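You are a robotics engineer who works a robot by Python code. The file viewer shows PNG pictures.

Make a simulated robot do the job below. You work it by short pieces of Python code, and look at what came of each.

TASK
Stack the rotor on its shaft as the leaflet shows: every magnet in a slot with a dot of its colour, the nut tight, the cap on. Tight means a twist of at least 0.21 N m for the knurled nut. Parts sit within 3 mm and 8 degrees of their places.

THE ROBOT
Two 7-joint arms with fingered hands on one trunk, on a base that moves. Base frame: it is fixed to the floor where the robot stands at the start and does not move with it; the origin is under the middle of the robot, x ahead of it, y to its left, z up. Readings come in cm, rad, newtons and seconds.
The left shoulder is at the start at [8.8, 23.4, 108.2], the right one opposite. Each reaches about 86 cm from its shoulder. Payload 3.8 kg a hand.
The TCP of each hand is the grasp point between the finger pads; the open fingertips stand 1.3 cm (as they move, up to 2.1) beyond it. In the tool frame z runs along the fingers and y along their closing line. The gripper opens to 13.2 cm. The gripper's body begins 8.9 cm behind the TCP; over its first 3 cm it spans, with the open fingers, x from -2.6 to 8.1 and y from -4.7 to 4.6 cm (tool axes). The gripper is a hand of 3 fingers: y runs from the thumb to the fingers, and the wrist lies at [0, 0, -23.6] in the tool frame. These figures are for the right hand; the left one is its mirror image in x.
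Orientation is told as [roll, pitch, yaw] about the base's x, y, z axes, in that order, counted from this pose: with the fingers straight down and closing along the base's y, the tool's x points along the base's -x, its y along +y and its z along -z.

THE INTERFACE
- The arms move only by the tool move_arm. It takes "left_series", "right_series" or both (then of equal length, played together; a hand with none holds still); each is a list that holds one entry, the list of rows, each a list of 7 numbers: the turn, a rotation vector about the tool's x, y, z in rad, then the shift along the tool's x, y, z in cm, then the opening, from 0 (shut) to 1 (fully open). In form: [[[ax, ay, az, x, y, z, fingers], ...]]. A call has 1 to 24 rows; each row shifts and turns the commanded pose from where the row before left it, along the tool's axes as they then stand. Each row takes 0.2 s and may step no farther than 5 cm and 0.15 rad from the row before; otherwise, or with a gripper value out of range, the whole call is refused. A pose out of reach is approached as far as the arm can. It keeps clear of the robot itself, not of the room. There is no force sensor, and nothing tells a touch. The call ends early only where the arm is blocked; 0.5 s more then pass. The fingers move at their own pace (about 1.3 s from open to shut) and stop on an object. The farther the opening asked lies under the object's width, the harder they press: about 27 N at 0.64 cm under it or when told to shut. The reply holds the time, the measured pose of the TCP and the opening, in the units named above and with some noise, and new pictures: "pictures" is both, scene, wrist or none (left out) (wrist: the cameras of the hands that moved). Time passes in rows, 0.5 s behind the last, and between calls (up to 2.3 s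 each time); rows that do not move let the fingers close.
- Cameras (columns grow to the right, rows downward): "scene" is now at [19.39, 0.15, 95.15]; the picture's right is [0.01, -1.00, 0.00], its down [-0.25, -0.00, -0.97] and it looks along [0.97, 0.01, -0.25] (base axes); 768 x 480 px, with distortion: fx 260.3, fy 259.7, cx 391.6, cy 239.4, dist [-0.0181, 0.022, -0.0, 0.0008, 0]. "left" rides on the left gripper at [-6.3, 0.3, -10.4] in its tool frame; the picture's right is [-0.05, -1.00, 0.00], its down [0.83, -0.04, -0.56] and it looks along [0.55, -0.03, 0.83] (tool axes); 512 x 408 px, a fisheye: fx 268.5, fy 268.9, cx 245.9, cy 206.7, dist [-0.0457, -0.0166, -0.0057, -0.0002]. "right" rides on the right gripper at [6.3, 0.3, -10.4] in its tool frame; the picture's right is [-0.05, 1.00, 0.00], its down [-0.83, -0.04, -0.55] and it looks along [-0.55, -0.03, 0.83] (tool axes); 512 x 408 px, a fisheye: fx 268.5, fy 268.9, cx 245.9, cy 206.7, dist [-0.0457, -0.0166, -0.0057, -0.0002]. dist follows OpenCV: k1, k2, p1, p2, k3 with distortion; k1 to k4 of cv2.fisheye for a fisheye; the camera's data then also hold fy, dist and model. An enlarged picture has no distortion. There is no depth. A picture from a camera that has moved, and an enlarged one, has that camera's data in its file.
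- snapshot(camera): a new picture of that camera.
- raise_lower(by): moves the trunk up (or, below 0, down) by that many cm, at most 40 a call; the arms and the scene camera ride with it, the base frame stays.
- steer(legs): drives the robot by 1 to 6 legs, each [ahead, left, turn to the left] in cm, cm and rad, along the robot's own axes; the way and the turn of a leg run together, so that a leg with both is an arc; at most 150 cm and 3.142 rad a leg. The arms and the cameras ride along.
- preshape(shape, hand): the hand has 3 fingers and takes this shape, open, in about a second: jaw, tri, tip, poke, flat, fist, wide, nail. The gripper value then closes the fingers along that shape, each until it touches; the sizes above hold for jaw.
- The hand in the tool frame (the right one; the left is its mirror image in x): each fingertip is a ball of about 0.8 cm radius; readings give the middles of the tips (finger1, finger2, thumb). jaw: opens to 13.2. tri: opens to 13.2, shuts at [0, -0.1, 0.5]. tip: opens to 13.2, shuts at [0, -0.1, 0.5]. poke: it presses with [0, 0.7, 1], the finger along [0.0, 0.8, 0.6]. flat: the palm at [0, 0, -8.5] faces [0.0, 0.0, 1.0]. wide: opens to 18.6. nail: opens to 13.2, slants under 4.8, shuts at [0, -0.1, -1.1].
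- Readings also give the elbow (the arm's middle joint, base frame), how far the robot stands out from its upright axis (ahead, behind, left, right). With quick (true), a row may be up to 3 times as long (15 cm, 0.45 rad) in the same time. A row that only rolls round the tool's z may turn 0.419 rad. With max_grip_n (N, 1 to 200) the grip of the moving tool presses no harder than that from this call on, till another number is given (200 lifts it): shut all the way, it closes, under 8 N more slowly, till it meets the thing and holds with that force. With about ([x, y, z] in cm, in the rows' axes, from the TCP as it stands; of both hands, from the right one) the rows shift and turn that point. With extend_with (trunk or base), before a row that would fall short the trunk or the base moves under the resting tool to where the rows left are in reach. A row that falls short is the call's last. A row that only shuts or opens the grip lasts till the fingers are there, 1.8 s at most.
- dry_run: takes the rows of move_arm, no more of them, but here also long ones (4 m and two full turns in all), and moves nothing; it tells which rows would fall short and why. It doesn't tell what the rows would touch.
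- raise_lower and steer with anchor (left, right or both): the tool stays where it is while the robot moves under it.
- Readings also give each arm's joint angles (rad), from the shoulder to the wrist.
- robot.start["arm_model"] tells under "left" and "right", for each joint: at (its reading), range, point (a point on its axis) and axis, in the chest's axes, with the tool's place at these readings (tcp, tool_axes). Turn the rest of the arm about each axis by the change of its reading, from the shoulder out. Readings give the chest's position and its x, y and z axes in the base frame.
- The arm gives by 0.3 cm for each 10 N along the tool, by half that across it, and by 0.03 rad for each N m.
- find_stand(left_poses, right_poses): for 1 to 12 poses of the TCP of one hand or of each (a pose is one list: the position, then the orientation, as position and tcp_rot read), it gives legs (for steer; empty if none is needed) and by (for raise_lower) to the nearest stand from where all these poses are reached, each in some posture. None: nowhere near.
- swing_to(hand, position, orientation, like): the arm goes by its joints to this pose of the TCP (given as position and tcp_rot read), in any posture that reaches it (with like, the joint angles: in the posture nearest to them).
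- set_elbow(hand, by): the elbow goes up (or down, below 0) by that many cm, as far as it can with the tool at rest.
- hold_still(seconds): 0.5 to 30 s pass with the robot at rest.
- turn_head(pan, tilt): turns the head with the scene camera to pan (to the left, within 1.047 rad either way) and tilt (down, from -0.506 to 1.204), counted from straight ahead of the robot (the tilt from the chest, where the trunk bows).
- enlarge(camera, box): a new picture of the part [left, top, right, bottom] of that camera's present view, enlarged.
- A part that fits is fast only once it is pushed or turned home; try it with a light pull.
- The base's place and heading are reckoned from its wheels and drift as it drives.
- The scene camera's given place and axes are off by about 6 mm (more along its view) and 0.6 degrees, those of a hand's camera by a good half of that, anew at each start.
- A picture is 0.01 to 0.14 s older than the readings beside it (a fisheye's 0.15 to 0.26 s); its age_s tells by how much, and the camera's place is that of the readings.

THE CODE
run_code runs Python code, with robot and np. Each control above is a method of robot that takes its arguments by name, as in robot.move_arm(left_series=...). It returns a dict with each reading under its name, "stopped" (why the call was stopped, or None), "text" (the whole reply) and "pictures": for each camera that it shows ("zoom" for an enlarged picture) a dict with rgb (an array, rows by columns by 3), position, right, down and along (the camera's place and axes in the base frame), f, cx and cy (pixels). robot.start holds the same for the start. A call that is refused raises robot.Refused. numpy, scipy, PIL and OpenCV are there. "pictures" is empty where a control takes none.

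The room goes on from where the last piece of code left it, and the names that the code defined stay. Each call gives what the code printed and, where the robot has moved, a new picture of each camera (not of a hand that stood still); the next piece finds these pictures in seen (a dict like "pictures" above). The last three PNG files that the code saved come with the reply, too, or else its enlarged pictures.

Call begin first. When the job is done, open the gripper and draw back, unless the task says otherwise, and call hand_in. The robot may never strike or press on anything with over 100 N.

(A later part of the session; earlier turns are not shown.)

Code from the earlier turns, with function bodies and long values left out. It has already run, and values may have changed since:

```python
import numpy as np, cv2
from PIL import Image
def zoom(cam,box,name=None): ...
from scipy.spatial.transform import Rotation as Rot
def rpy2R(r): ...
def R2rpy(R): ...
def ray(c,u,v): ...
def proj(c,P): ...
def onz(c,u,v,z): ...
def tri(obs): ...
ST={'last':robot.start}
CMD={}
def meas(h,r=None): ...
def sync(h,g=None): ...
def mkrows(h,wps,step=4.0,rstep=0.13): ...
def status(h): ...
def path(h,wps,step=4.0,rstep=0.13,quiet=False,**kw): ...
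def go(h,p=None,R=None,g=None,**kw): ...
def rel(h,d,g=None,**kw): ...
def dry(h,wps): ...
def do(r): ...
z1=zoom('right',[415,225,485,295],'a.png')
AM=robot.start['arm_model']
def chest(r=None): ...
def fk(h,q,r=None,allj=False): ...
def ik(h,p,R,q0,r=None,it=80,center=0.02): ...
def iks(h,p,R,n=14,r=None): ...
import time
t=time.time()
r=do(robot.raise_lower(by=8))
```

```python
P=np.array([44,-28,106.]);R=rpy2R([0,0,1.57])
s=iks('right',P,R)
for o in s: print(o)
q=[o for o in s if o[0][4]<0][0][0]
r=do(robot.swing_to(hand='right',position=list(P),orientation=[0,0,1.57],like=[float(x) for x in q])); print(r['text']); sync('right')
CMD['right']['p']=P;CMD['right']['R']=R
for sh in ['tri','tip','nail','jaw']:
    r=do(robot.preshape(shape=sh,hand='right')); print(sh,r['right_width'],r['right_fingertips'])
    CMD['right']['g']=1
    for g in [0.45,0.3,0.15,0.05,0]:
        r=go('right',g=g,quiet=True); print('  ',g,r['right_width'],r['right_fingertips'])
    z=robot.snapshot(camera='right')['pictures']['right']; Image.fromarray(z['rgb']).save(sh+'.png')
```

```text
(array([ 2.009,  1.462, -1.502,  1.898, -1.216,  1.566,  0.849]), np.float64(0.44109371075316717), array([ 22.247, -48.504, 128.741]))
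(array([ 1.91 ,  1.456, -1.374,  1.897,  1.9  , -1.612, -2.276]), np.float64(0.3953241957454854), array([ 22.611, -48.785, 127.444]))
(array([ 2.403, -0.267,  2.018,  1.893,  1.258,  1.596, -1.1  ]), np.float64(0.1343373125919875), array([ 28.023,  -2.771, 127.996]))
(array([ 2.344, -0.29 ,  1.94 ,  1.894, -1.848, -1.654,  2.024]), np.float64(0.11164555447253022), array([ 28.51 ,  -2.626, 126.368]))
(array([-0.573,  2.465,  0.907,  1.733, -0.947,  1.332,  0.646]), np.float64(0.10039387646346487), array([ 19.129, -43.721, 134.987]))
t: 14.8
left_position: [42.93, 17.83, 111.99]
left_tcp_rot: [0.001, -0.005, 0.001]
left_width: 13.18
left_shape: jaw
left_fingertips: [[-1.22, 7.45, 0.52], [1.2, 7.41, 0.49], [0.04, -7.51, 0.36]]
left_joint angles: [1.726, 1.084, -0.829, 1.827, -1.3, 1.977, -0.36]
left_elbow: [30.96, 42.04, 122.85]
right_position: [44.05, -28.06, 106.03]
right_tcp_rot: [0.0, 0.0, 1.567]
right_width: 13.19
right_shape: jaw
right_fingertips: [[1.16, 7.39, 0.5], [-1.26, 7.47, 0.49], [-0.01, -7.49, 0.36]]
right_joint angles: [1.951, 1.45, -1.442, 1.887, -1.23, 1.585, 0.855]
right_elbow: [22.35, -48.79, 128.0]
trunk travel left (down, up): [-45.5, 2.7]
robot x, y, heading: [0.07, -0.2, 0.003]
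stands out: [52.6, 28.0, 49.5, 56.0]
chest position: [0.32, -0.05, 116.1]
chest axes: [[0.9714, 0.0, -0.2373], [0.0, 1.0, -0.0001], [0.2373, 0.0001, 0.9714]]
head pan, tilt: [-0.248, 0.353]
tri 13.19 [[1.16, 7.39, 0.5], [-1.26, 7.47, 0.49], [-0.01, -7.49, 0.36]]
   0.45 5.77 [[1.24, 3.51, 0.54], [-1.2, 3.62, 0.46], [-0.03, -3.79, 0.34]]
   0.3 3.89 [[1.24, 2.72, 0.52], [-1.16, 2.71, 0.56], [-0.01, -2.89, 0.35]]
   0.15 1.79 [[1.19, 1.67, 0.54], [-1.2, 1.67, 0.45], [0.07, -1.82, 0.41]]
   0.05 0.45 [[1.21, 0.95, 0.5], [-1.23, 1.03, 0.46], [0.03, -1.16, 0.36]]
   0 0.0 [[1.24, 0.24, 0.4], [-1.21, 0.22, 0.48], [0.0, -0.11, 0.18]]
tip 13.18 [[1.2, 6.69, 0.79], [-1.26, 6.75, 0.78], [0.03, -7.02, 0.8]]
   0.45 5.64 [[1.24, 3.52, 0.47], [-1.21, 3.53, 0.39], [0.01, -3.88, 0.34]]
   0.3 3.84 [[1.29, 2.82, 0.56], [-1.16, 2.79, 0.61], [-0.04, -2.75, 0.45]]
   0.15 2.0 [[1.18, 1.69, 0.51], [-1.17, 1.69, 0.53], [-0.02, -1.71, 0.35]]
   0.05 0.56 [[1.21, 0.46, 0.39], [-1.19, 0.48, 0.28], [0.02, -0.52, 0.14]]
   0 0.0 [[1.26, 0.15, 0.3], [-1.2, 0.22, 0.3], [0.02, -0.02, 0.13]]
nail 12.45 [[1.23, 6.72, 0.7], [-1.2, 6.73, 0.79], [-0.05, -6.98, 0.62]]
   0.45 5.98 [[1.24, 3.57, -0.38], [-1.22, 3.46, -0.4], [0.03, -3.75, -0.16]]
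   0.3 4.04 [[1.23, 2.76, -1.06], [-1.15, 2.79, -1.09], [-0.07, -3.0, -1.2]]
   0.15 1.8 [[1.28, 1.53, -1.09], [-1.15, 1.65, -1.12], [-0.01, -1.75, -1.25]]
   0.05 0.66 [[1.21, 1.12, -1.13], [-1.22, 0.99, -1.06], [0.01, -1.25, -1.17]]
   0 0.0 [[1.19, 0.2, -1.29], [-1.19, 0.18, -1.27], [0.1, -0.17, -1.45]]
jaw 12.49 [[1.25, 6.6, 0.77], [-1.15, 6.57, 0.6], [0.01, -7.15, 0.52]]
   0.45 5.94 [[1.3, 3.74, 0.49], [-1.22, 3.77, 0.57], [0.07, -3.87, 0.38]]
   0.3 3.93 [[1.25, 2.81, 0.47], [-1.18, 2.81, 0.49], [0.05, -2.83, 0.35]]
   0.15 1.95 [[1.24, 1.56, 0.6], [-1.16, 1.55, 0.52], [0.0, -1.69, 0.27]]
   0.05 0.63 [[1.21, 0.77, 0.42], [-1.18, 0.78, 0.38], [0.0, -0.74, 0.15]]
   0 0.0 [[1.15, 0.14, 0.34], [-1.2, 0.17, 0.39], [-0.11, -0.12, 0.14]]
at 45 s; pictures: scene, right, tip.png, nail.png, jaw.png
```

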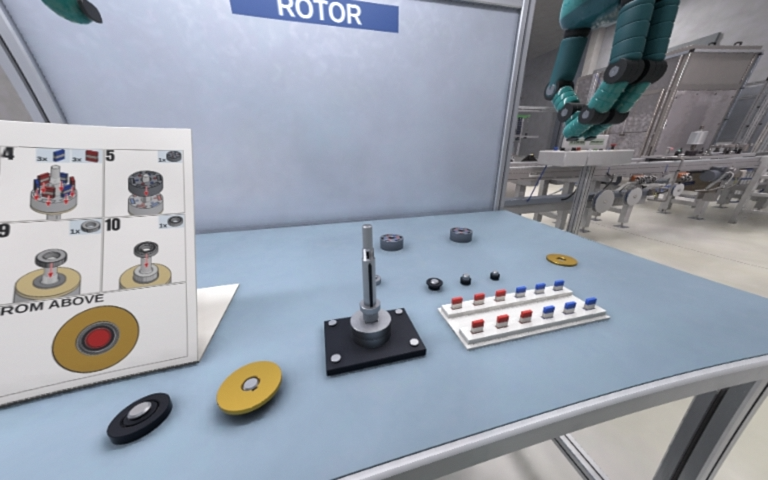

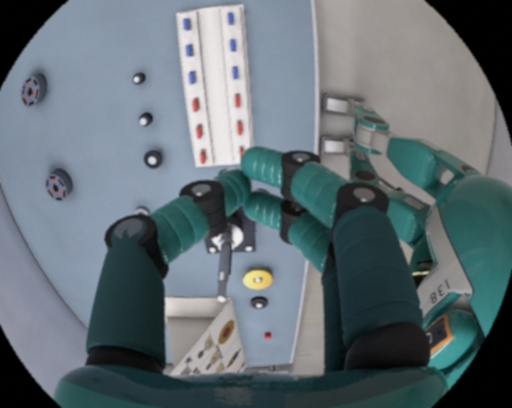

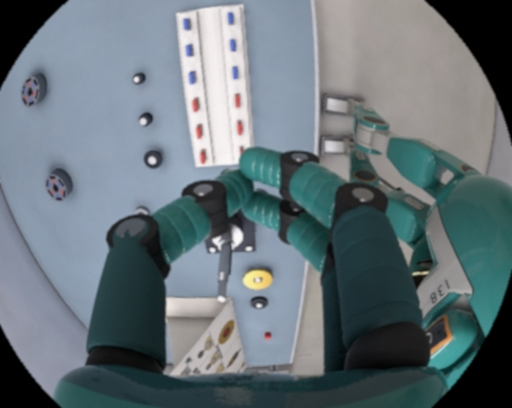

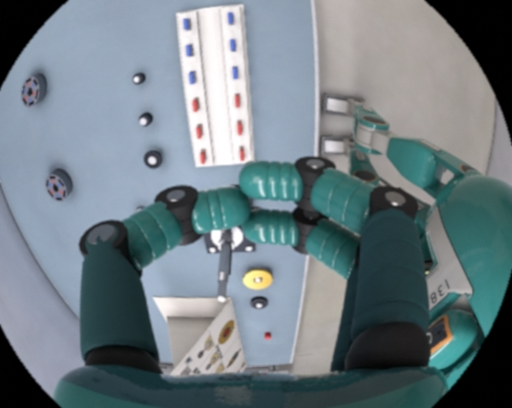

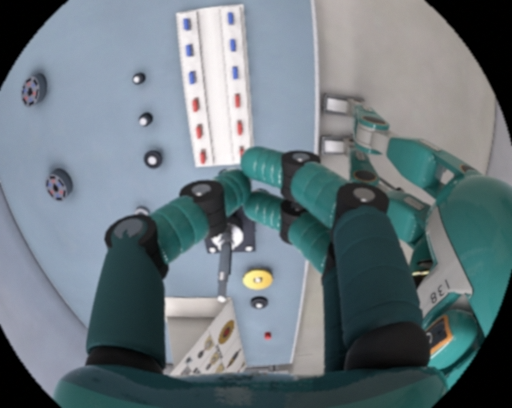

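```python
t=time.time()
go('right',[48,-28,92],rpy2R([0,0,1.57]),1.0)
print(time.time()-t)
def zat(cam,P,half=35,name=None,ref=None):
    c=ref or robot.snapshot(camera=cam)['pictures'][cam]
    u,v=proj(c,P)[0]
    H,W=c['rgb'].shape[:2]
    hx=half*(1.6 if cam=='scene' else 1)
    u=min(max(u,hx),W-hx);v=min(max(v,half),H-half)
    return zoom(cam,[int(round(u-hx)),int(round(v-half)),int(round(u+hx)),int(round(v+half))],name)
t=time.time()
z=zat('right',[48,-24,82],60,'a.png'); print(time.time()-t,{a:b for a,b in z.items() if a!='rgb'})
```

```text
right t 46.1 pos [ 48.02 -28.19  91.9 ] rpy [ 0.002 -0.001  1.569] w 13.2 err [ 0.02 -0.19 -0.1 ] rerr [ 0.001  0.002 -0.001] stopped None
1.2130587100982666
2.8229124546051025 {'position': array([ 47.9 , -34.41, 102.18]), 'right': array([-0.998,  0.057,  0.003]), 'down': array([0.049, 0.829, 0.557]), 'along': array([ 0.029,  0.556, -0.831]), 'f': 1072.7, 'cx': 233.2, 'cy': 389.8, 'age_s': 0.241}
at 46 s; pictures: scene, right, a.png
```

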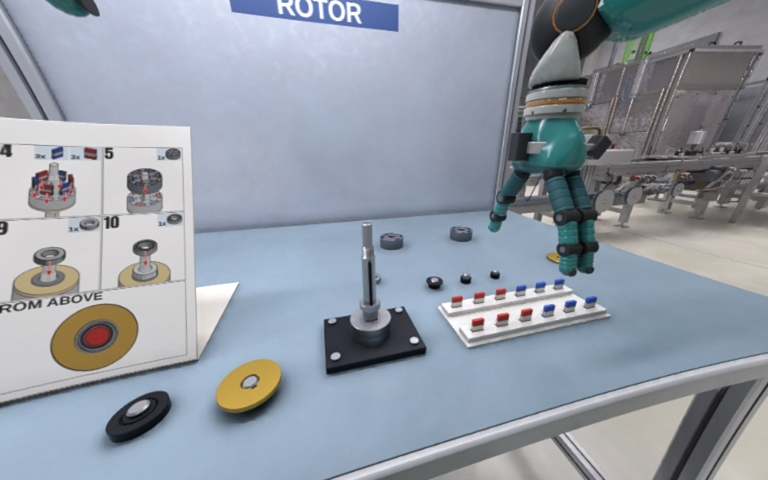

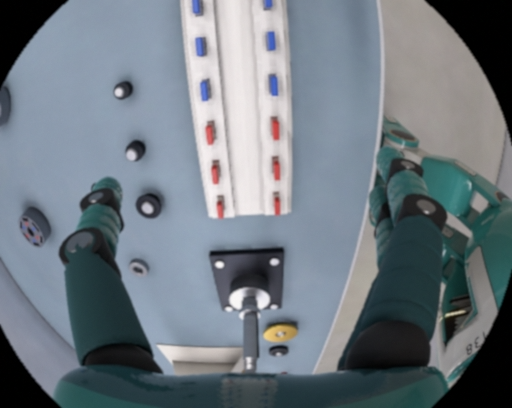

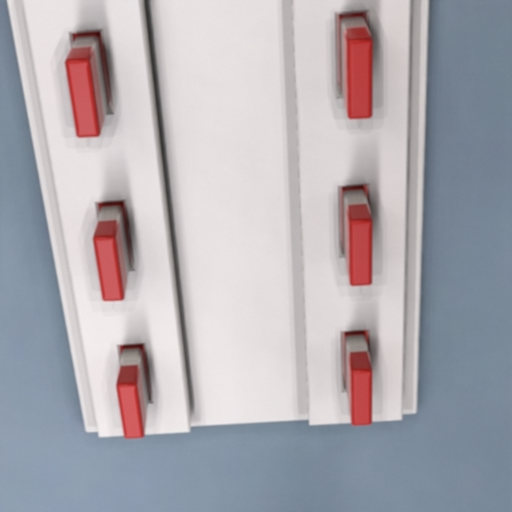

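```python
c=seen['right']
for uv in [(219.5,265),(275,261.5),(229,309),(271,306.5)]: print(onz(c,*uv,81.0))
z=zoom('right',[195,235,305,345],'a.png')
z2=zat('scene',[48.3,-6.4,88],70,'b.png')
```

```text
[ 52.103 -12.431  81.   ]
[ 45.793 -12.626  81.   ]
[51.939 -3.404 81.   ]
[46.148 -3.639 81.   ]
at 46 s; pictures: a.png, b.png
```

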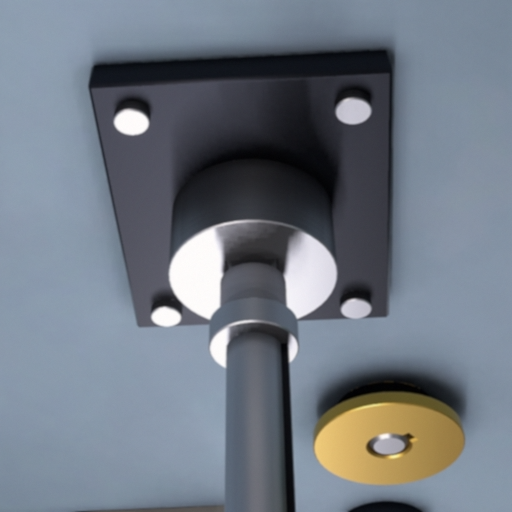

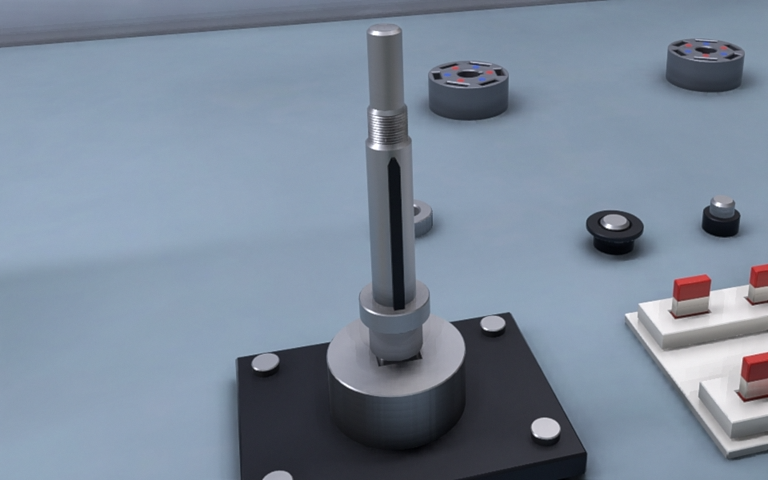

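```python
import pickle
def camof(h,r=None):
    # nominal camera from measured pose
    p,R=meas(h,r); c0=robot.start['pictures'][h]; p0,R0_=meas(h,robot.start)
    c=dict(c0); T=R@R0_.T
    c['position']=p+T@(np.array(c0['position'])-p0)
    for k in ['right','down','along']: c[k]=T@np.array(c0[k])
    return c
def zw(h,P,half=35,name=None):
    z=zat(h,P,half,name,ref=camof(h)); return z
CAL={'right':[],'left':[]}
def calshot(h,p,rpy,P=[49,-7.8,81],half=62):
    go(h,p,rpy2R(rpy)); do(robot.hold_still(seconds=0.5))
    z=zw(h,P,half); CAL[h].append((z,meas(h)))
go('right',[48,-28,102])
poses=[([49,-18,102],[0,0,1.57]),([44,-14,102],[0,0,0.7]),([47,-10,103],[0,0,1.57]),([55,-15,102],[0,0,2.3]),([55,-9,102],[0,0,3.14]),([52,-8,103],[0,0,3.9]),([49,-6,103],[0,0,4.6])]
for p,r_ in poses: calshot('right',p,r_)
def sheet(ims,name,cols=4,sz=384):
    ims=[cv2.resize(i,(sz,int(sz*i.shape[0]/i.shape[1])),interpolation=cv2.INTER_AREA) for i in ims]
    hh=max(i.shape[0] for i in ims); rows=(len(ims)+cols-1)//cols
    o=np.zeros((rows*hh,cols*sz,3),np.uint8)
    for k,i in enumerate(ims): o[k//cols*hh:k//cols*hh+i.shape[0],k%cols*sz:k%cols*sz+sz]=i
    Image.fromarray(o).save(name)
sheet([c[0]['rgb'] for c in CAL['right']],'a.png')
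```

```text
right t 47.1 pos [ 47.94 -28.04 101.99] rpy [ 0.    -0.001  1.569] w 13.21 err [-0.06 -0.04 -0.01] rerr [ 0.001 -0.    -0.001] stopped None
right t 48.3 pos [ 48.88 -17.94 102.02] rpy [0.    0.001 1.569] w 13.21 err [-0.12  0.06  0.02] rerr [-0.001  0.    -0.001] stopped None
right t 50.6 pos [ 43.89 -14.12 102.02] rpy [-0.002  0.002  0.696] w 13.21 err [-0.11 -0.12  0.02] rerr [-0.003  0.    -0.004] stopped None
right t 52.9 pos [ 47.   -10.02 102.99] rpy [ 0.004 -0.003  1.572] w 13.21 err [-0.   -0.02 -0.01] rerr [0.003 0.004 0.002] stopped None
right t 55.0 pos [ 55.01 -14.87 101.92] rpy [-0.001 -0.003  2.301] w 13.21 err [ 0.01  0.13 -0.08] rerr [0.003 0.001 0.001] stopped None
right t 57.2 pos [ 54.82  -8.95 102.13] rpy [ 0.003 -0.002 -3.138] w 13.21 err [-0.18  0.05  0.13] rerr [-0.003  0.002  0.005] stopped None
right t 59.3 pos [ 51.88  -8.06 102.84] rpy [-0.002 -0.001 -2.381] w 13.21 err [-0.12 -0.06 -0.16] rerr [0.001 0.002 0.002] stopped None
right t 61.4 pos [ 49.07  -6.15 102.91] rpy [ 0.005 -0.001 -1.683] w 13.21 err [ 0.07 -0.15 -0.09] rerr [-0.002 -0.005  0.   ] stopped None
at 62 s; pictures: scene, right, a.png
```

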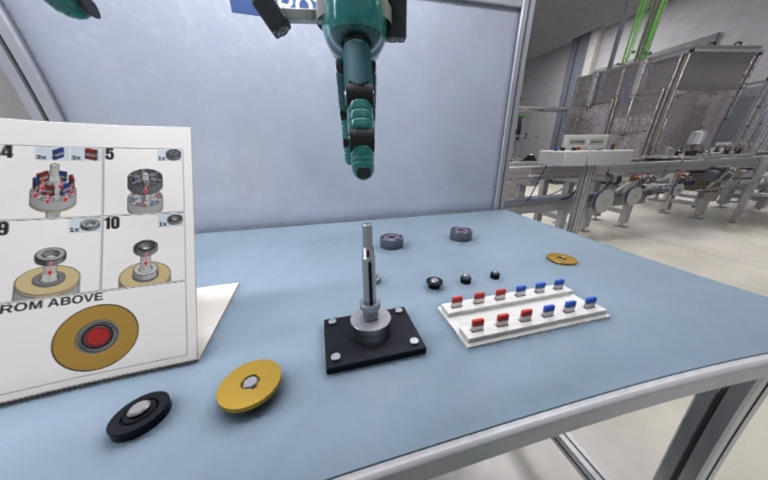

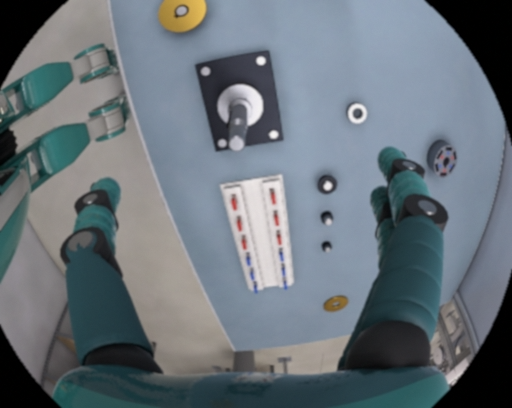

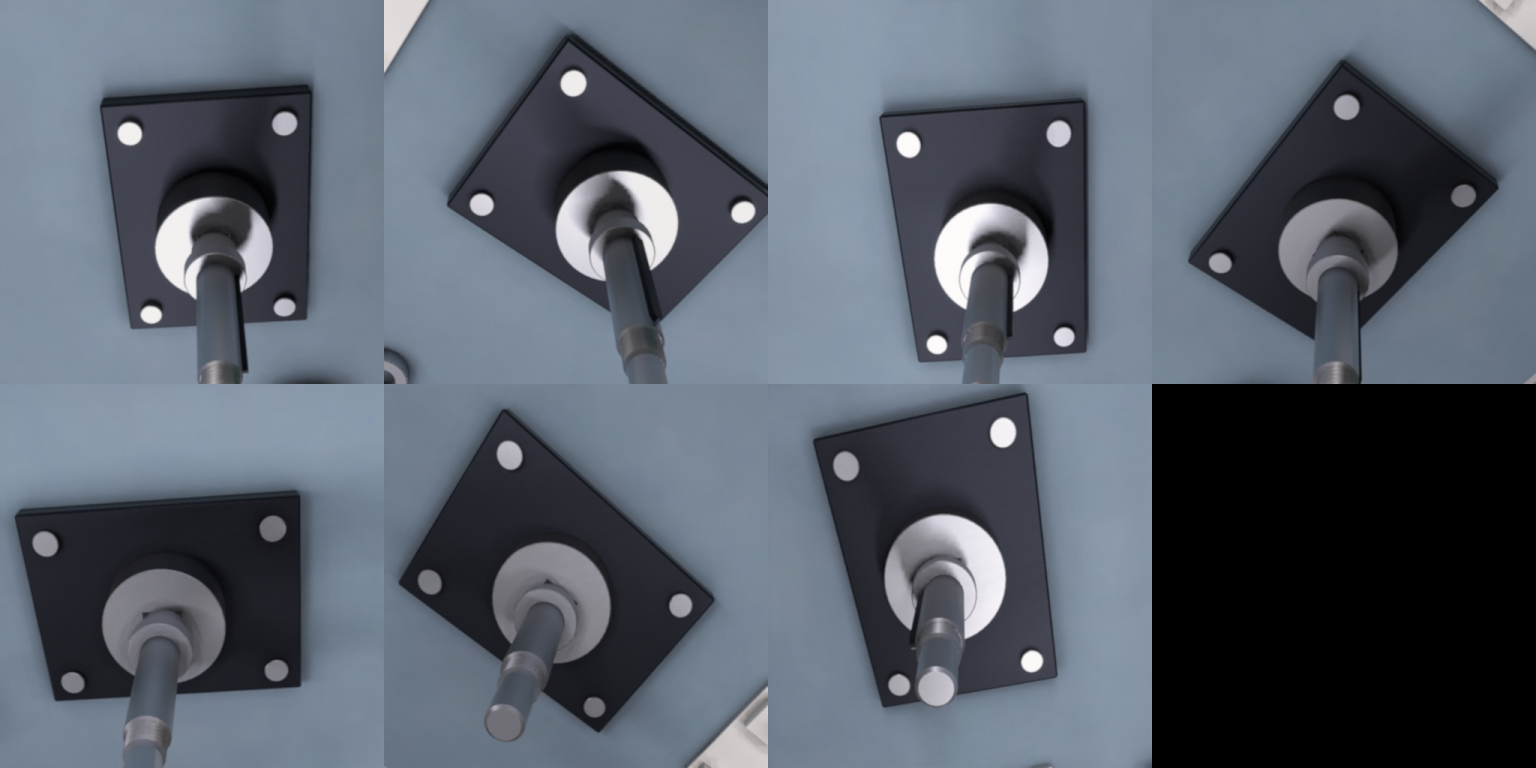

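```python
go('right',[55,-9,103],rpy2R([0,0,3.14]))
calshot('right',[59,-8,102],[0,-0.4,3.14])
calshot('right',[59,-8,89],[0,0,3.14],half=90)
calshot('right',[59,-8,90],[0,0.35,3.14],half=90)
go('right',[58,-10,103],rpy2R([0,0,3.14]))
go('right',[49,-18,103],rpy2R([0,0,1.57]))
calshot('right',[49,-18,90],[0,0,1.57],half=90)
calshot('right',[49,-18,96],[0.35,0,1.57],half=80)
calshot('right',[49,-18,96],[-0.35,0,1.57],half=80)
calshot('right',[49,-18,94],[0,-0.35,1.57],half=80)
calshot('right',[49,-20,102],[0,0,1.57])
sheet([c[0]['rgb'] for c in CAL['right'][7:]],'a.png')
```

```text
right t 64.6 pos [ 55.04  -9.06 102.96] rpy [-0.001 -0.004  3.142] w 13.21 err [ 0.04 -0.06 -0.04] rerr [0.001 0.004 0.002] stopped None
right t 66.0 pos [ 57.84  -8.34 102.26] rpy [ 0.003 -0.299 -3.14 ] w 13.21 err [-1.16 -0.34  0.26] rerr [-0.003 -0.101  0.004] stopped None
right t 68.0 pos [59.37 -8.47 89.08] rpy [0.    0.104 3.138] w 13.21 err [ 0.37 -0.47  0.08] rerr [-0.    -0.104 -0.002] stopped None
right t 69.5 pos [59.21 -8.35 90.3 ] rpy [0.003 0.454 3.138] w 13.21 err [ 0.21 -0.35  0.3 ] rerr [-0.003 -0.104 -0.003] stopped None
right t 71.4 pos [ 57.01 -10.22 103.14] rpy [-0.003  0.1    3.138] w 13.21 err [-0.99 -0.22  0.14] rerr [ 0.003 -0.1   -0.002] stopped None
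right t 74.5 pos [ 47.76 -18.3  102.12] rpy [-0.104  0.     1.57 ] w 13.21 err [-1.24 -0.3  -0.88] rerr [-0.    -0.104  0.   ] stopped None
right t 75.7 pos [ 49.19 -18.27  88.97] rpy [-0.104  0.     1.572] w 13.21 err [ 0.19 -0.27 -1.03] rerr [ 0.    -0.104  0.002] stopped None
right t 77.2 pos [ 48.51 -18.15  95.17] rpy [ 0.246 -0.004  1.571] w 13.21 err [-0.49 -0.15 -0.83] rerr [ 0.004 -0.104  0.001] stopped None
right t 79.4 pos [ 48.45 -18.37  95.2 ] rpy [-0.451  0.004  1.571] w 13.21 err [-0.55 -0.37 -0.8 ] rerr [-0.004 -0.101  0.001] stopped None
right t 81.1 pos [ 48.88 -18.28  93.19] rpy [-0.107 -0.35   1.609] w 13.21 err [-0.12 -0.28 -0.81] rerr [ 0.002 -0.1    0.002] stopped None
right t 82.5 pos [ 47.89 -20.37 101.06] rpy [-0.103  0.002  1.569] w 13.21 err [-1.11 -0.37 -0.94] rerr [-0.002 -0.103 -0.001] stopped None
at 83 s; pictures: scene, right, a.png
```

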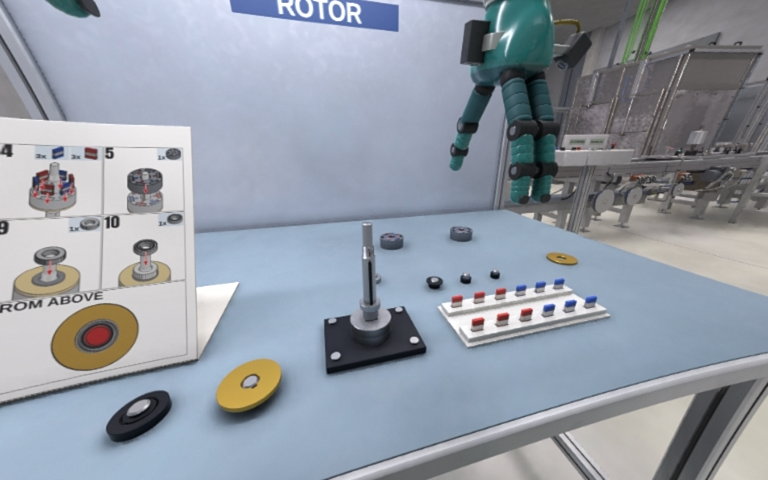

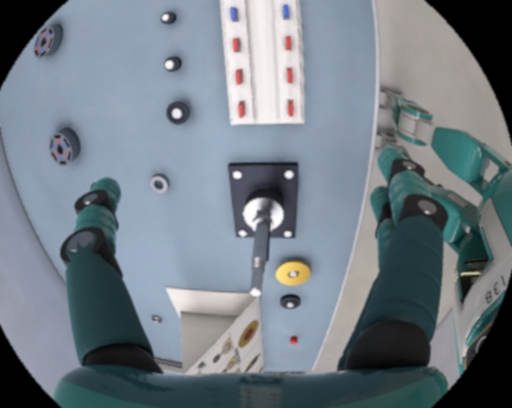

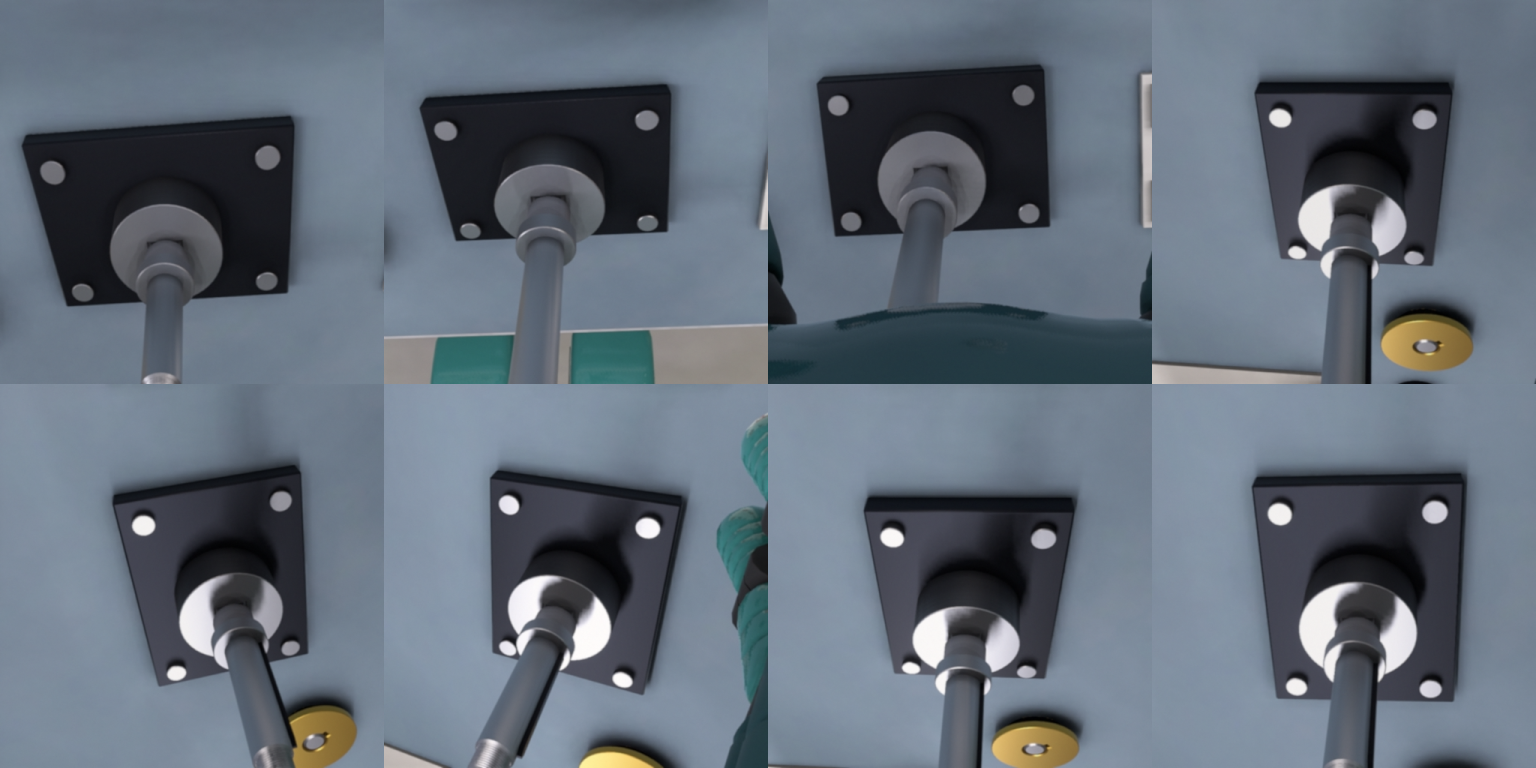

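```python
class Short(Exception): pass
def path(h,wps,step=4.0,rstep=0.13,quiet=False,tol=0.8,**kw):
    rows,poses=mkrows(h,wps,step,rstep)
    for i in range(0,len(rows),24):
        r=robot.move_arm(**{h+'_series':[rows[i:i+24]]},**kw)
        ST['last']=r
        p,R,g=poses[min(i+24,len(rows))-1]
        CMD[h]=dict(p=p,R=R,g=g)
        pm,Rm=meas(h)
        bad=np.linalg.norm(pm-p)>tol or np.linalg.norm(Rot.from_matrix(Rm@R.T).as_rotvec())>0.06
        if r['stopped'] or 'out of reach' in r['text'] or bad:
            print('PROBLEM',r['stopped'],[l for l in r['text'].split('\n') if 'reach' in l or 'short' in l or 'block' in l]); status(h); sync(h); raise Short()
    if not quiet: status(h)
    return r
sync('right'); go('right',[49,-20,102],rpy2R([0,0,1.57]))
def blob(z,P,rad=0.42):
    uv=proj(z,P)[0]; d=np.linalg.norm(np.array(P)-z['position'])
    rp=z['f']*rad/d*1.2
    g=cv2.cvtColor(z['rgb'],cv2.COLOR_RGB2GRAY).astype(float)
    H,W=g.shape
    if not(0<uv[0]<W and 0<uv[1]<H): return None
    best=None
    for th in [200,150,110,80]:
        n,lab,st,ce=cv2.connectedComponentsWithStats((g>th).astype(np.uint8))
        for i in range(1,n):
            if 0.3*np.pi*rp*rp<st[i,4]<1.6*np.pi*rp*rp and np.linalg.norm(ce[i]-uv)<2.2*rp:
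                best=(ce[i],lab==i);break
        if best:break
    if not best: return None
    top=np.median(g[best[1]]); ring=cv2.dilate(best[1].astype(np.uint8),np.ones((15,15)))>0
    bg=np.percentile(g[ring&~best[1]],30)
    m=(g>bg+0.62*(top-bg))&ring
    cs,_=cv2.findContours(m.astype(np.uint8),cv2.RETR_EXTERNAL,cv2.CHAIN_APPROX_NONE)
    cc=max(cs,key=len); e=cv2.fitEllipse(cc)
    A=cv2.contourArea(cc)/(np.pi*e[1][0]*e[1][1]/4)
    if abs(A-1)>0.03: return None
    return np.array(e[0])
SCR=np.array([[52.1,-12.3,81],[45.8,-12.5,81],[52,-3.3,81],[45.8,-3.5,81]])
from scipy.optimize import least_squares
def fixcam(z,x):
    M=np.array([z['right'],z['down'],z['along']],float).T
    c=dict(z); c['position']=np.array(z['position'])+M@x[:3]
    M2=M@Rot.from_rotvec(x[3:6]).as_matrix()
    c['right'],c['down'],c['along']=M2.T
    return c
OBS=[]
for k,(z,_) in enumerate(CAL['right']):
    for j in range(4):
        uv=blob(z,SCR[j])
        if uv is not None: OBS.append((k,j,uv))
print(len(OBS))
def res(x):
    P=x[6:].reshape(4,3)
    return np.concatenate([proj(fixcam(CAL['right'][k][0],x),P[j])[0]-uv for k,j,uv in OBS])
s=least_squares(res,np.r_[np.zeros(6),SCR.ravel()],loss='soft_l1',f_scale=1.0)
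print(s.x[:6],s.x[6:].reshape(4,3)); rr=res(s.x).reshape(-1,2); print(np.sqrt((rr**2).mean()))
for k in range(len(CAL['right'])): print(k,CAL['right'][k][0]['f'],[ (j,tuple(np.round(rr[i],1).tolist())) for i,(kk,j,uv) in enumerate(OBS) if kk==k])
```

```text
right t 83.7 pos [ 48.86 -19.87 101.95] rpy [ 0.005 -0.002  1.571] w 13.21 err [-0.14  0.13 -0.05] rerr [0.002 0.005 0.001] stopped None
5
[-0.179  1.023  0.64   0.024  0.005 -0.007] [[ 51.775 -11.039  81.641]
 [ 45.8   -12.5    81.   ]
 [ 52.     -3.3    81.   ]
 [ 45.8    -3.5    81.   ]]
1.1246171038625765
0 1036.5 []
1 1014.1 []
2 899.1 []
3 1031.1 [(0, (-3.1, 0.3))]
4 991.6 [(0, (0.6, 0.1))]
5 890.2 []
6 900.0 []
7 909.9 []
8 639.1 []
9 569.9 []
10 653.2 [(0, (-0.6, 0.8))]
11 770.3 [(0, (0.7, -0.6))]
12 739.6 [(0, (0.6, -0.7))]
13 758.4 []
14 1053.1 []
at 84 s; pictures: scene, right
```

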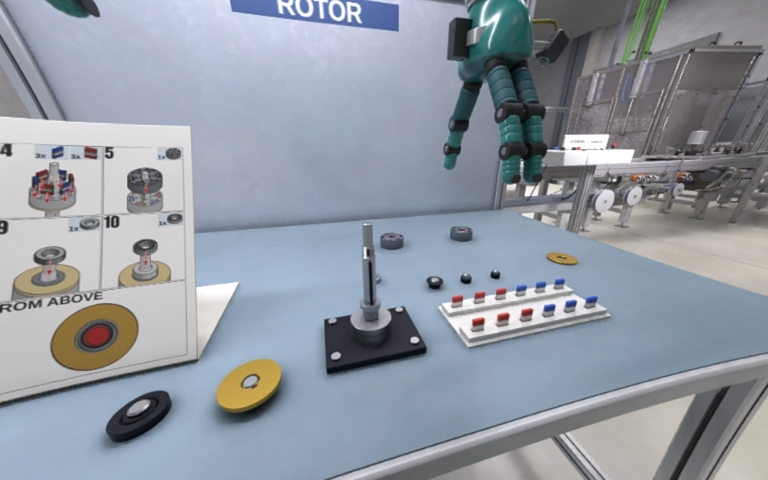

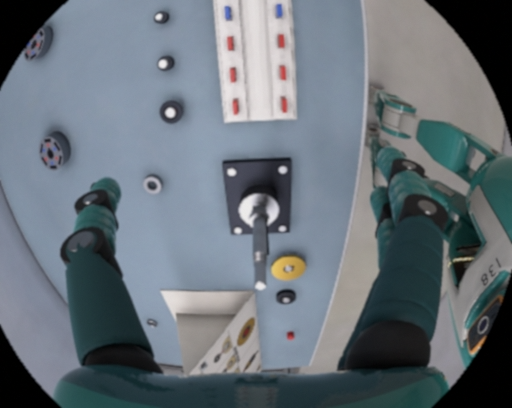

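```python
k=512/384
Z=[c[0] for c in CAL['right']]
pts={0:[(0,130,133),(4,272,528-384),(6,1003-768,432-384)],1:[(0,284,123),(4,276,670-384),(6,846-768,466-384)]}
# picture 0: camera on -y side, image right = -x
A=tri([(Z[0],130*k,133*k),(Z[4],272*k,(528-384)*k),(Z[6],(1032-768)*k,(660-384)*k)]);print(A)
B=tri([(Z[0],284*k,123*k),(Z[4],276*k,(670-384)*k),(Z[6],(899-768)*k,(685-384)*k)]);print(B)
C=tri([(Z[0],151*k,314*k),(Z[4],45*k,(544-384)*k),(Z[6],(1003-768)*k,(432-384)*k)]);print(C)
D=tri([(Z[0],284*k,307*k),(Z[4],72*k,(682-384)*k),(Z[6],(846-768)*k,(466-384)*k)]);print(D)
SCR=np.array([A[0],B[0],C[0],D[0]])
def calfit(h,x0=np.zeros(6),SCR0=None,fixP=False):
    global OBS
    P0=SCR.copy() if SCR0 is None else SCR0
    x=np.r_[x0,P0.ravel()]
    for it in range(2):
        OBS=[]
        for k,(z,_) in enumerate(CAL[h]):
            for j in range(4):
                uv=blob(fixcam(z,x),x[6:].reshape(4,3)[j])
                if uv is not None: OBS.append((k,j,uv))
        def res(x):
            P=x[6:].reshape(4,3)
            return np.r_[np.concatenate([proj(fixcam(CAL[h][k][0],x),P[j])[0]-uv for k,j,uv in OBS]),x[:3]*0.5,(P-P0).ravel()*(300 if fixP else 0)]
        s=least_squares(res,x,loss='soft_l1',f_scale=1.0); x=s.x
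    print(len(OBS),x[:6].round(4).tolist(),x[6:].reshape(4,3)); rr=res(x)[:2*len(OBS)].reshape(-1,2); print(np.sqrt((rr**2).mean()))
    for k in range(len(CAL[h])): print(k,CAL[h][k][0]['f'],[ (j,tuple(np.round(rr[i],1).tolist())) for i,(kk,j,uv) in enumerate(OBS) if kk==k])
    return x
xr=calfit('right')
```

```text
(array([ 51.877, -11.103,  80.59 ]), [0.13509380340979185, 0.10875576196043786, 0.1482626711827866])
(array([ 45.188, -11.223,  80.648]), [0.1242326927482547, 0.08828317186091819, 0.11575536402326568])
(array([51.727, -1.385, 80.625]), [0.12711032600342576, 0.12201989346191132, 0.1410770002389408])
(array([45.047, -1.475, 80.63 ]), [0.14014493705231018, 0.11035821016624739, 0.1092234369603208])
51 [-0.0653, 0.3205, -0.1414, 0.0005, -0.0006, -0.0052] [[ 51.836 -11.065  81.436]
 [ 45.233 -11.188  81.408]
 [ 51.646  -1.474  81.422]
 [ 45.054  -1.575  81.383]]
1.4777256749461678
0 1036.5 [(0, (0.6, 0.5)), (1, (0.2, 0.3)), (2, (0.7, 0.0)), (3, (0.3, -0.2))]
1 1014.1 [(0, (3.6, -0.4)), (1, (3.7, -0.1)), (3, (2.2, -0.7))]
2 899.1 [(0, (-1.7, 0.7)), (1, (-2.1, 0.6)), (2, (-1.2, -0.1)), (3, (-1.7, -0.1))]
3 1031.1 [(0, (-3.1, -0.3)), (1, (-3.0, -0.5)), (2, (-2.5, -0.1))]
4 991.6 [(0, (0.5, 1.0)), (1, (0.6, 1.1)), (3, (-0.2, 1.2))]
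5 890.2 [(0, (-0.1, 0.1)), (1, (-0.2, 0.4)), (2, (-0.1, 0.8)), (3, (-0.3, 0.0))]
6 900.0 [(0, (1.1, 0.8)), (1, (0.9, 0.7)), (3, (1.5, 0.2))]
7 909.9 [(0, (0.1, 0.1)), (1, (0.0, -0.3)), (2, (1.0, -0.0)), (3, (0.0, -0.6))]
8 639.1 [(0, (0.9, -2.9)), (2, (-0.3, -2.4))]
9 569.9 [(0, (-1.4, 1.3)), (1, (-1.6, 1.3)), (2, (-1.2, 1.1)), (3, (-1.9, 0.8))]
10 653.2 [(0, (0.0, 1.0)), (1, (-0.3, 0.7)), (2, (-0.2, 0.8))]
11 770.3 [(0, (3.8, 0.5)), (1, (4.2, 0.4)), (2, (3.2, 0.9)), (3, (3.3, 0.8))]
12 739.6 [(0, (-0.9, -0.7)), (1, (-0.3, -1.2)), (3, (-0.3, -0.9))]
13 758.4 [(0, (1.6, -1.6)), (1, (1.4, -1.8)), (2, (1.1, -1.3))]
14 1053.1 [(0, (-1.2, -2.8)), (1, (-1.0, -2.9)), (2, (-1.2, -2.4)), (3, (-1.4, -2.5))]
at 84 s; pictures: none, as the robot has not moved
```

```python
for i in range(5):
    r=do(robot.hold_still(seconds=0.5)); z=zw('right',[48.4,-6.3,81],62)
    print(r['right_position'],r['right_tcp_rot'],r['right_joint angles'],z['position'],np.array(z['along']).tolist(),blob(fixcam(z,xr),xr[6:9]), r['chest position'], r['robot x, y, heading'])
for d in [[0.05,0,0]]*4+[[-0.05,0,0]]*4+[[0,0.05,0]]*3+[[0,0,-0.05]]*3:
    rel('right',d)
```

```text
[48.84, -19.9, 101.94] [0.003, -0.003, 1.568] [1.99, 1.168, -1.555, 1.723, -1.257, 1.47, 0.942] [ 48.82 -26.35 112.26] [0.0278, 0.5559, -0.8308] [158.247 138.998] [0.61, -0.0, 115.96] [0.08, -0.2, 0.003]
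[48.83, -19.91, 101.95] [0.003, -0.003, 1.568] [1.99, 1.168, -1.555, 1.723, -1.257, 1.47, 0.942] [ 48.81 -26.36 112.26] [0.028, 0.5559, -0.8307] [158.896 139.271] [0.6, -0.0, 115.96] [0.08, -0.2, 0.003]
[48.83, -19.91, 101.95] [0.003, -0.003, 1.568] [1.99, 1.168, -1.555, 1.723, -1.257, 1.47, 0.942] [ 48.81 -26.36 112.26] [0.0281, 0.5559, -0.8307] [158.873 139.389] [0.6, -0.0, 115.96] [0.08, -0.2, 0.003]
[48.83, -19.91, 101.95] [0.003, -0.003, 1.568] [1.99, 1.168, -1.555, 1.723, -1.257, 1.47, 0.942] [ 48.81 -26.36 112.26] [0.0281, 0.5559, -0.8307] [158.892 139.307] [0.6, -0.0, 115.96] [0.08, -0.2, 0.003]
[48.83, -19.91, 101.95] [0.003, -0.003, 1.568] [1.99, 1.168, -1.555, 1.723, -1.257, 1.47, 0.942] [ 48.81 -26.36 112.26] [0.028, 0.5559, -0.8307] [158.862 139.186] [0.6, -0.0, 115.96] [0.08, -0.2, 0.003]
right t 86.6 pos [ 49.09 -19.87 101.97] rpy [ 0.003 -0.003  1.568] w 13.21 err [ 0.04  0.13 -0.03] rerr [ 0.003  0.003 -0.002] stopped None
right t 87.2 pos [ 49.12 -19.86 101.88] rpy [ 0.003 -0.003  1.568] w 13.21 err [ 0.02  0.14 -0.12] rerr [ 0.003  0.003 -0.002] stopped None
right t 88.6 pos [ 49.26 -19.85 102.07] rpy [ 0.003 -0.003  1.568] w 13.21 err [0.11 0.15 0.07] rerr [ 0.003  0.003 -0.002] stopped None
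right t 89.6 pos [ 49.31 -19.89 102.05] rpy [ 0.003 -0.003  1.568] w 13.21 err [0.11 0.11 0.05] rerr [ 0.003  0.003 -0.002] stopped None
right t 90.0 pos [ 49.23 -19.86 102.01] rpy [ 0.003 -0.003  1.568] w 13.21 err [0.08 0.14 0.01] rerr [ 0.003  0.003 -0.002] stopped None
right t 90.8 pos [ 49.26 -19.92 102.02] rpy [ 0.003 -0.003  1.568] w 13.21 err [0.16 0.08 0.02] rerr [ 0.003  0.003 -0.002] stopped None
right t 91.3 pos [ 49.07 -19.86 101.97] rpy [ 0.003 -0.003  1.568] w 13.21 err [ 0.02  0.14 -0.03] rerr [ 0.003  0.003 -0.002] stopped None
right t 91.6 pos [ 49.08 -19.86 101.98] rpy [ 0.003 -0.003  1.568] w 13.21 err [ 0.08  0.14 -0.02] rerr [ 0.003  0.003 -0.002] stopped None
right t 91.9 pos [ 49.09 -19.86 101.99] rpy [ 0.003 -0.003  1.568] w 13.21 err [ 0.09  0.09 -0.01] rerr [ 0.003  0.003 -0.002] stopped None
right t 92.4 pos [ 49.06 -19.89 102.04] rpy [ 0.003 -0.003  1.568] w 13.21 err [0.06 0.01 0.04] rerr [ 0.003  0.003 -0.002] stopped None
right t 92.7 pos [ 49.06 -19.88 102.05] rpy [ 0.003 -0.003  1.568] w 13.21 err [ 0.06 -0.03  0.05] rerr [ 0.003  0.003 -0.002] stopped None
right t 93.0 pos [ 49.06 -19.88 102.05] rpy [ 0.003 -0.003  1.568] w 13.21 err [ 0.06 -0.03  0.1 ] rerr [ 0.003  0.003 -0.002] stopped None
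right t 93.3 pos [ 49.06 -19.88 102.05] rpy [ 0.003 -0.003  1.568] w 13.21 err [ 0.06 -0.03  0.15] rerr [ 0.003  0.003 -0.002] stopped None
right t 93.7 pos [ 49.03 -19.82 101.89] rpy [ 0.003 -0.003  1.568] w 13.21 err [0.03 0.03 0.04] rerr [ 0.003  0.003 -0.002] stopped None
at 94 s; pictures: scene, 126_zoom.png, 128_zoom.png, 130_zoom.png
```

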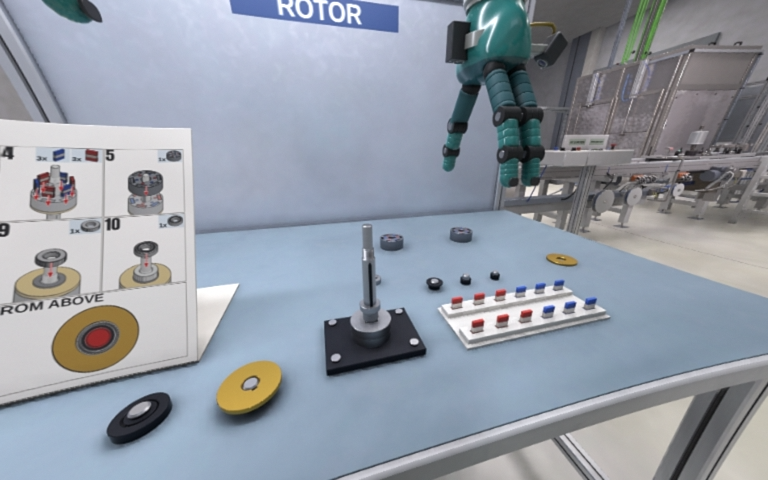

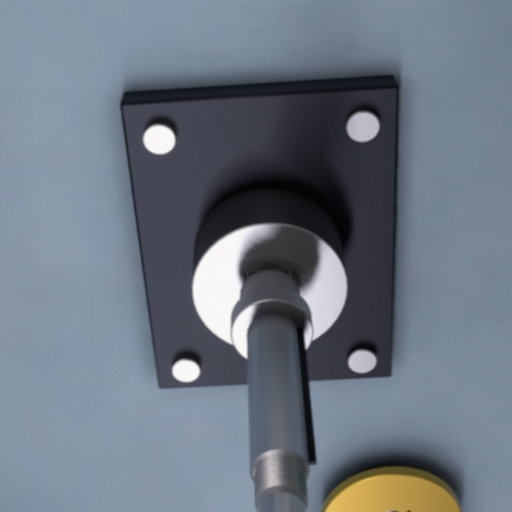

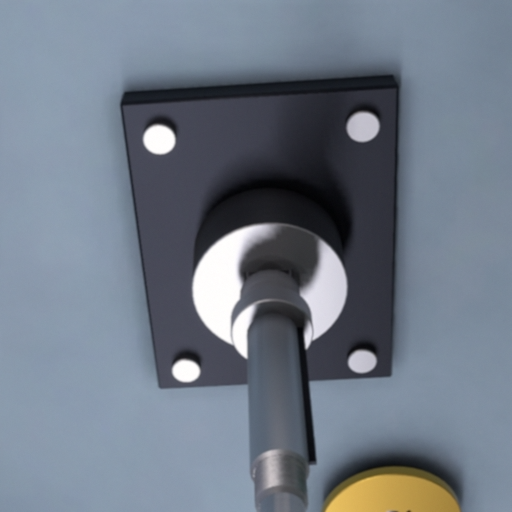

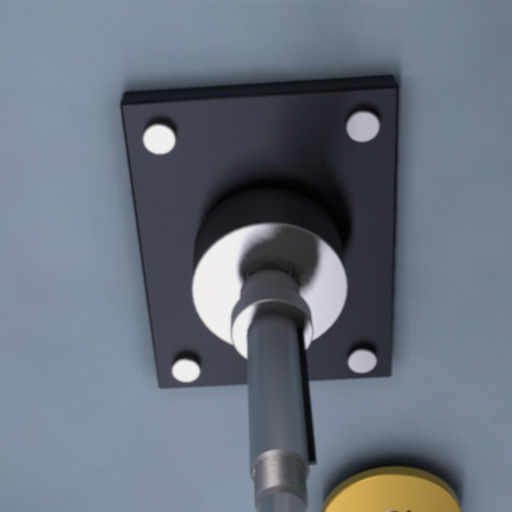

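```python
XC={'right':xr[:6].copy()}; SCR=xr[6:].reshape(4,3).copy()
box=[196,140,320,264]
def look4():
    z=zoom('right',box); c=fixcam(z,XC['right'])
    return np.mean([blob(c,SCR[j]) for j in range(4)],0)
b0=look4()
for d in [[0.05,0,0]]*4+[[-0.05,0,0]]*4+[[0,0.05,0]]*2+[[0,-0.05,0]]*2+[[1,0,0],[-1,0,0],[-1,0,0],[1,0,0],[0,0,3],[0,0,-3],[0,0,-3],[0,0,3]]:
    rel('right',d,quiet=True); e=meas('right')[0]-CMD['right']['p']; 
    try: a=look4()-b0; do(robot.hold_still(seconds=0.5)); b=look4()-b0
    except Exception as ex: a=b=None
    print(d,e,a,b,ST['last']['chest position'])
Image.fromarray(np.zeros((8,8,3),np.uint8)).save('a.png')
```

```text
[0.05, 0, 0] [0.14 0.15 0.07] [0.195 1.522] [2.844 2.04 ] [0.43, 0.13, 116.0]
[0.05, 0, 0] [ 0.22 -0.02  0.16] [2.861 2.072] [5.979 2.564] [0.43, 0.13, 116.0]
[0.05, 0, 0] [ 0.15 -0.02  0.14] [5.529 2.543] [5.658 2.495] [0.43, 0.13, 116.0]
[0.05, 0, 0] [ 0.11 -0.02  0.14] [5.696 2.507] [5.718 2.517] [0.43, 0.13, 116.0]
[-0.05, 0, 0] [ 0.16 -0.02  0.14] [5.758 2.508] [5.743 2.52 ] [0.43, 0.13, 116.0]
[-0.05, 0, 0] [-0.09  0.06  0.02] [5.7   2.494] [2.809 2.021] [0.43, 0.13, 116.0]
[-0.05, 0, 0] [-0.03  0.05  0.04] [3.09  2.034] [2.914 2.124] [0.43, 0.13, 116.0]
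[-0.05, 0, 0] [0.04 0.18 0.08] [0.105 2.124] [1.367 1.876] [0.43, 0.13, 116.0]
[0, 0.05, 0] [0.05 0.13 0.06] [1.155 2.001] [0.962 1.859] [0.43, 0.13, 116.0]
[0, 0.05, 0] [-0.01  0.1  -0.  ] [0.978 1.91 ] [-1.161 -1.218] [0.43, 0.13, 116.0]
[0, -0.05, 0] [ 0.01 -0.05  0.12] [-1.136 -1.15 ] [1.001 0.225] [0.43, 0.13, 116.0]
[0, -0.05, 0] [ 0.01 -0.    0.13] [0.689 0.246] [0.95  0.252] [0.43, 0.13, 116.0]
[1, 0, 0] [0.03 0.18 0.13] [21.562 -1.308] [26.974 -1.124] [0.43, 0.13, 116.0]
[-1, 0, 0] [-0.18  0.1   0.01] [9.544 0.313] [-1.229  0.853] [0.42, 0.13, 116.0]
[-1, 0, 0] [0.01 0.12 0.13] [-18.976   2.433] [-27.564   1.781] [0.42, 0.13, 116.0]
[1, 0, 0] [0.04 0.19 0.15] [-3.518  1.488] [1.106 2.047] [0.43, 0.13, 116.0]
[0, 0, 3] [-0.14  0.04 -0.05] [ -0.109 -32.975] [ -5.247 -36.046] [0.42, 0.13, 116.0]
[0, 0, -3] [ 0.   -0.02  0.08] [-1.905 -4.9  ] [-0.478  3.576] [0.43, 0.13, 116.0]
[0, 0, -3] [0.09 0.1  0.07] [ 3.478 41.375] [ 6.309 49.167] [0.43, 0.13, 116.0]
[0, 0, 3] [ 0.15  0.04 -0.  ] [6.968 8.951] [3.465 3.316] [0.42, 0.06, 116.13]
at 113 s; pictures: scene, a.png
```

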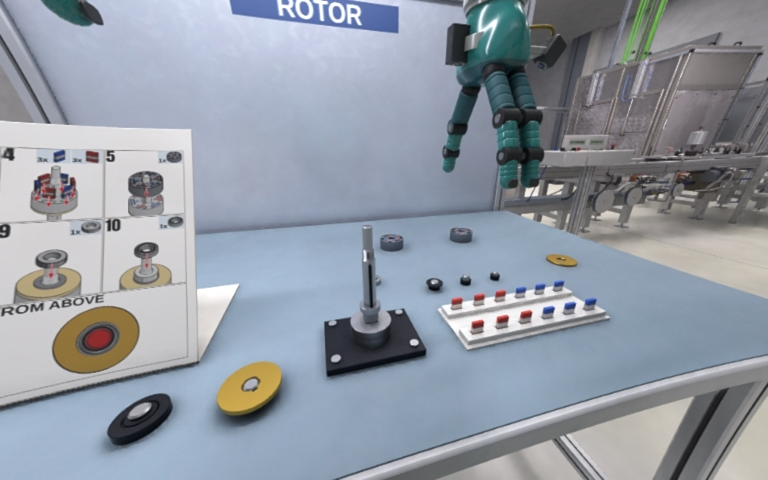

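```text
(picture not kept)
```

```python
def refine(c,pts,uvs,sp=0.05,sr=0.002,spx=0.4):
    pts=np.array(pts);uvs=np.array(uvs)
    def res(x): return np.r_[((proj(fixcam(c,x),pts)-uvs)/spx).ravel(),x[:3]/sp,x[3:]/sr]
    s=least_squares(res,np.zeros(6),loss='soft_l1'); c2=fixcam(c,s.x); c2['fit']=s.x; c2['rms']=float(np.sqrt(((proj(c2,pts)-uvs)**2).mean())); return c2
def loc(c,sp=0.05,sr=0.002):
    pts=[];uvs=[]
    for j in range(4):
        uv=blob(c,SCR[j])
        if uv is not None: pts.append(SCR[j]);uvs.append(uv)
    if not pts: print('no landmarks'); return c
    return refine(c,pts,uvs,sp,sr)
def overlay(c,curves,name=None,scale=1.5,col=(255,0,255),crop=None):
    im=cv2.resize(c['rgb'],None,fx=scale,fy=scale,interpolation=cv2.INTER_CUBIC)
    for cv_ in curves:
        uv=(proj(c,cv_)+0.5)*scale-0.5
        if len(uv)==1: cv2.drawMarker(im,tuple(int(round(a)) for a in uv[0]),col,cv2.MARKER_CROSS,10,1)
        else: cv2.polylines(im,[np.round(uv*16).astype(np.int32)],False,col,1,cv2.LINE_AA,4)
    if name: Image.fromarray(im).save(name)
    return im
def circ(c,r,n=72,R=None):
    t=np.linspace(0,2*np.pi,n+1); v=np.stack([np.cos(t),np.sin(t),0*t],1)*r
    if R is not None: v=v@R.T
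    return np.array(c,float)+v
CZ=[loc(fixcam(c[0],XC['right'])) for c in CAL['right']]
print([round(c.get('rms',-1),2) for c in CZ]); print(SCR.mean(0))
k=512/384
print(tri([(CZ[5],(505-384)*k,(721-384)*k),(CZ[6],(936-768)*k,(687-384)*k)]))
do(robot.turn_head(pan=-0.2,tilt=0.45)); do(robot.hold_still(seconds=0.5))
sA=zat('scene',[48.4,-6.3,87],85,'a.png')
sB=zat('scene',[48.4,-6.3,93],42,'b.png')
sC=zat('scene',[48.4,-6.3,85],42,'c.png')
```

```text
[0.1, 0.29, 0.11, 0.08, 0.16, 0.19, 0.11, 0.22, 0.22, 0.15, 0.1, 0.16, 0.16, 0.11, 0.11]
[48.442 -6.325 81.412]
(array([48.426, -6.345, 95.867]), [0.033652171858861636, 0.03365217185885471])
at 115 s; pictures: scene, a.png, b.png, c.png
```

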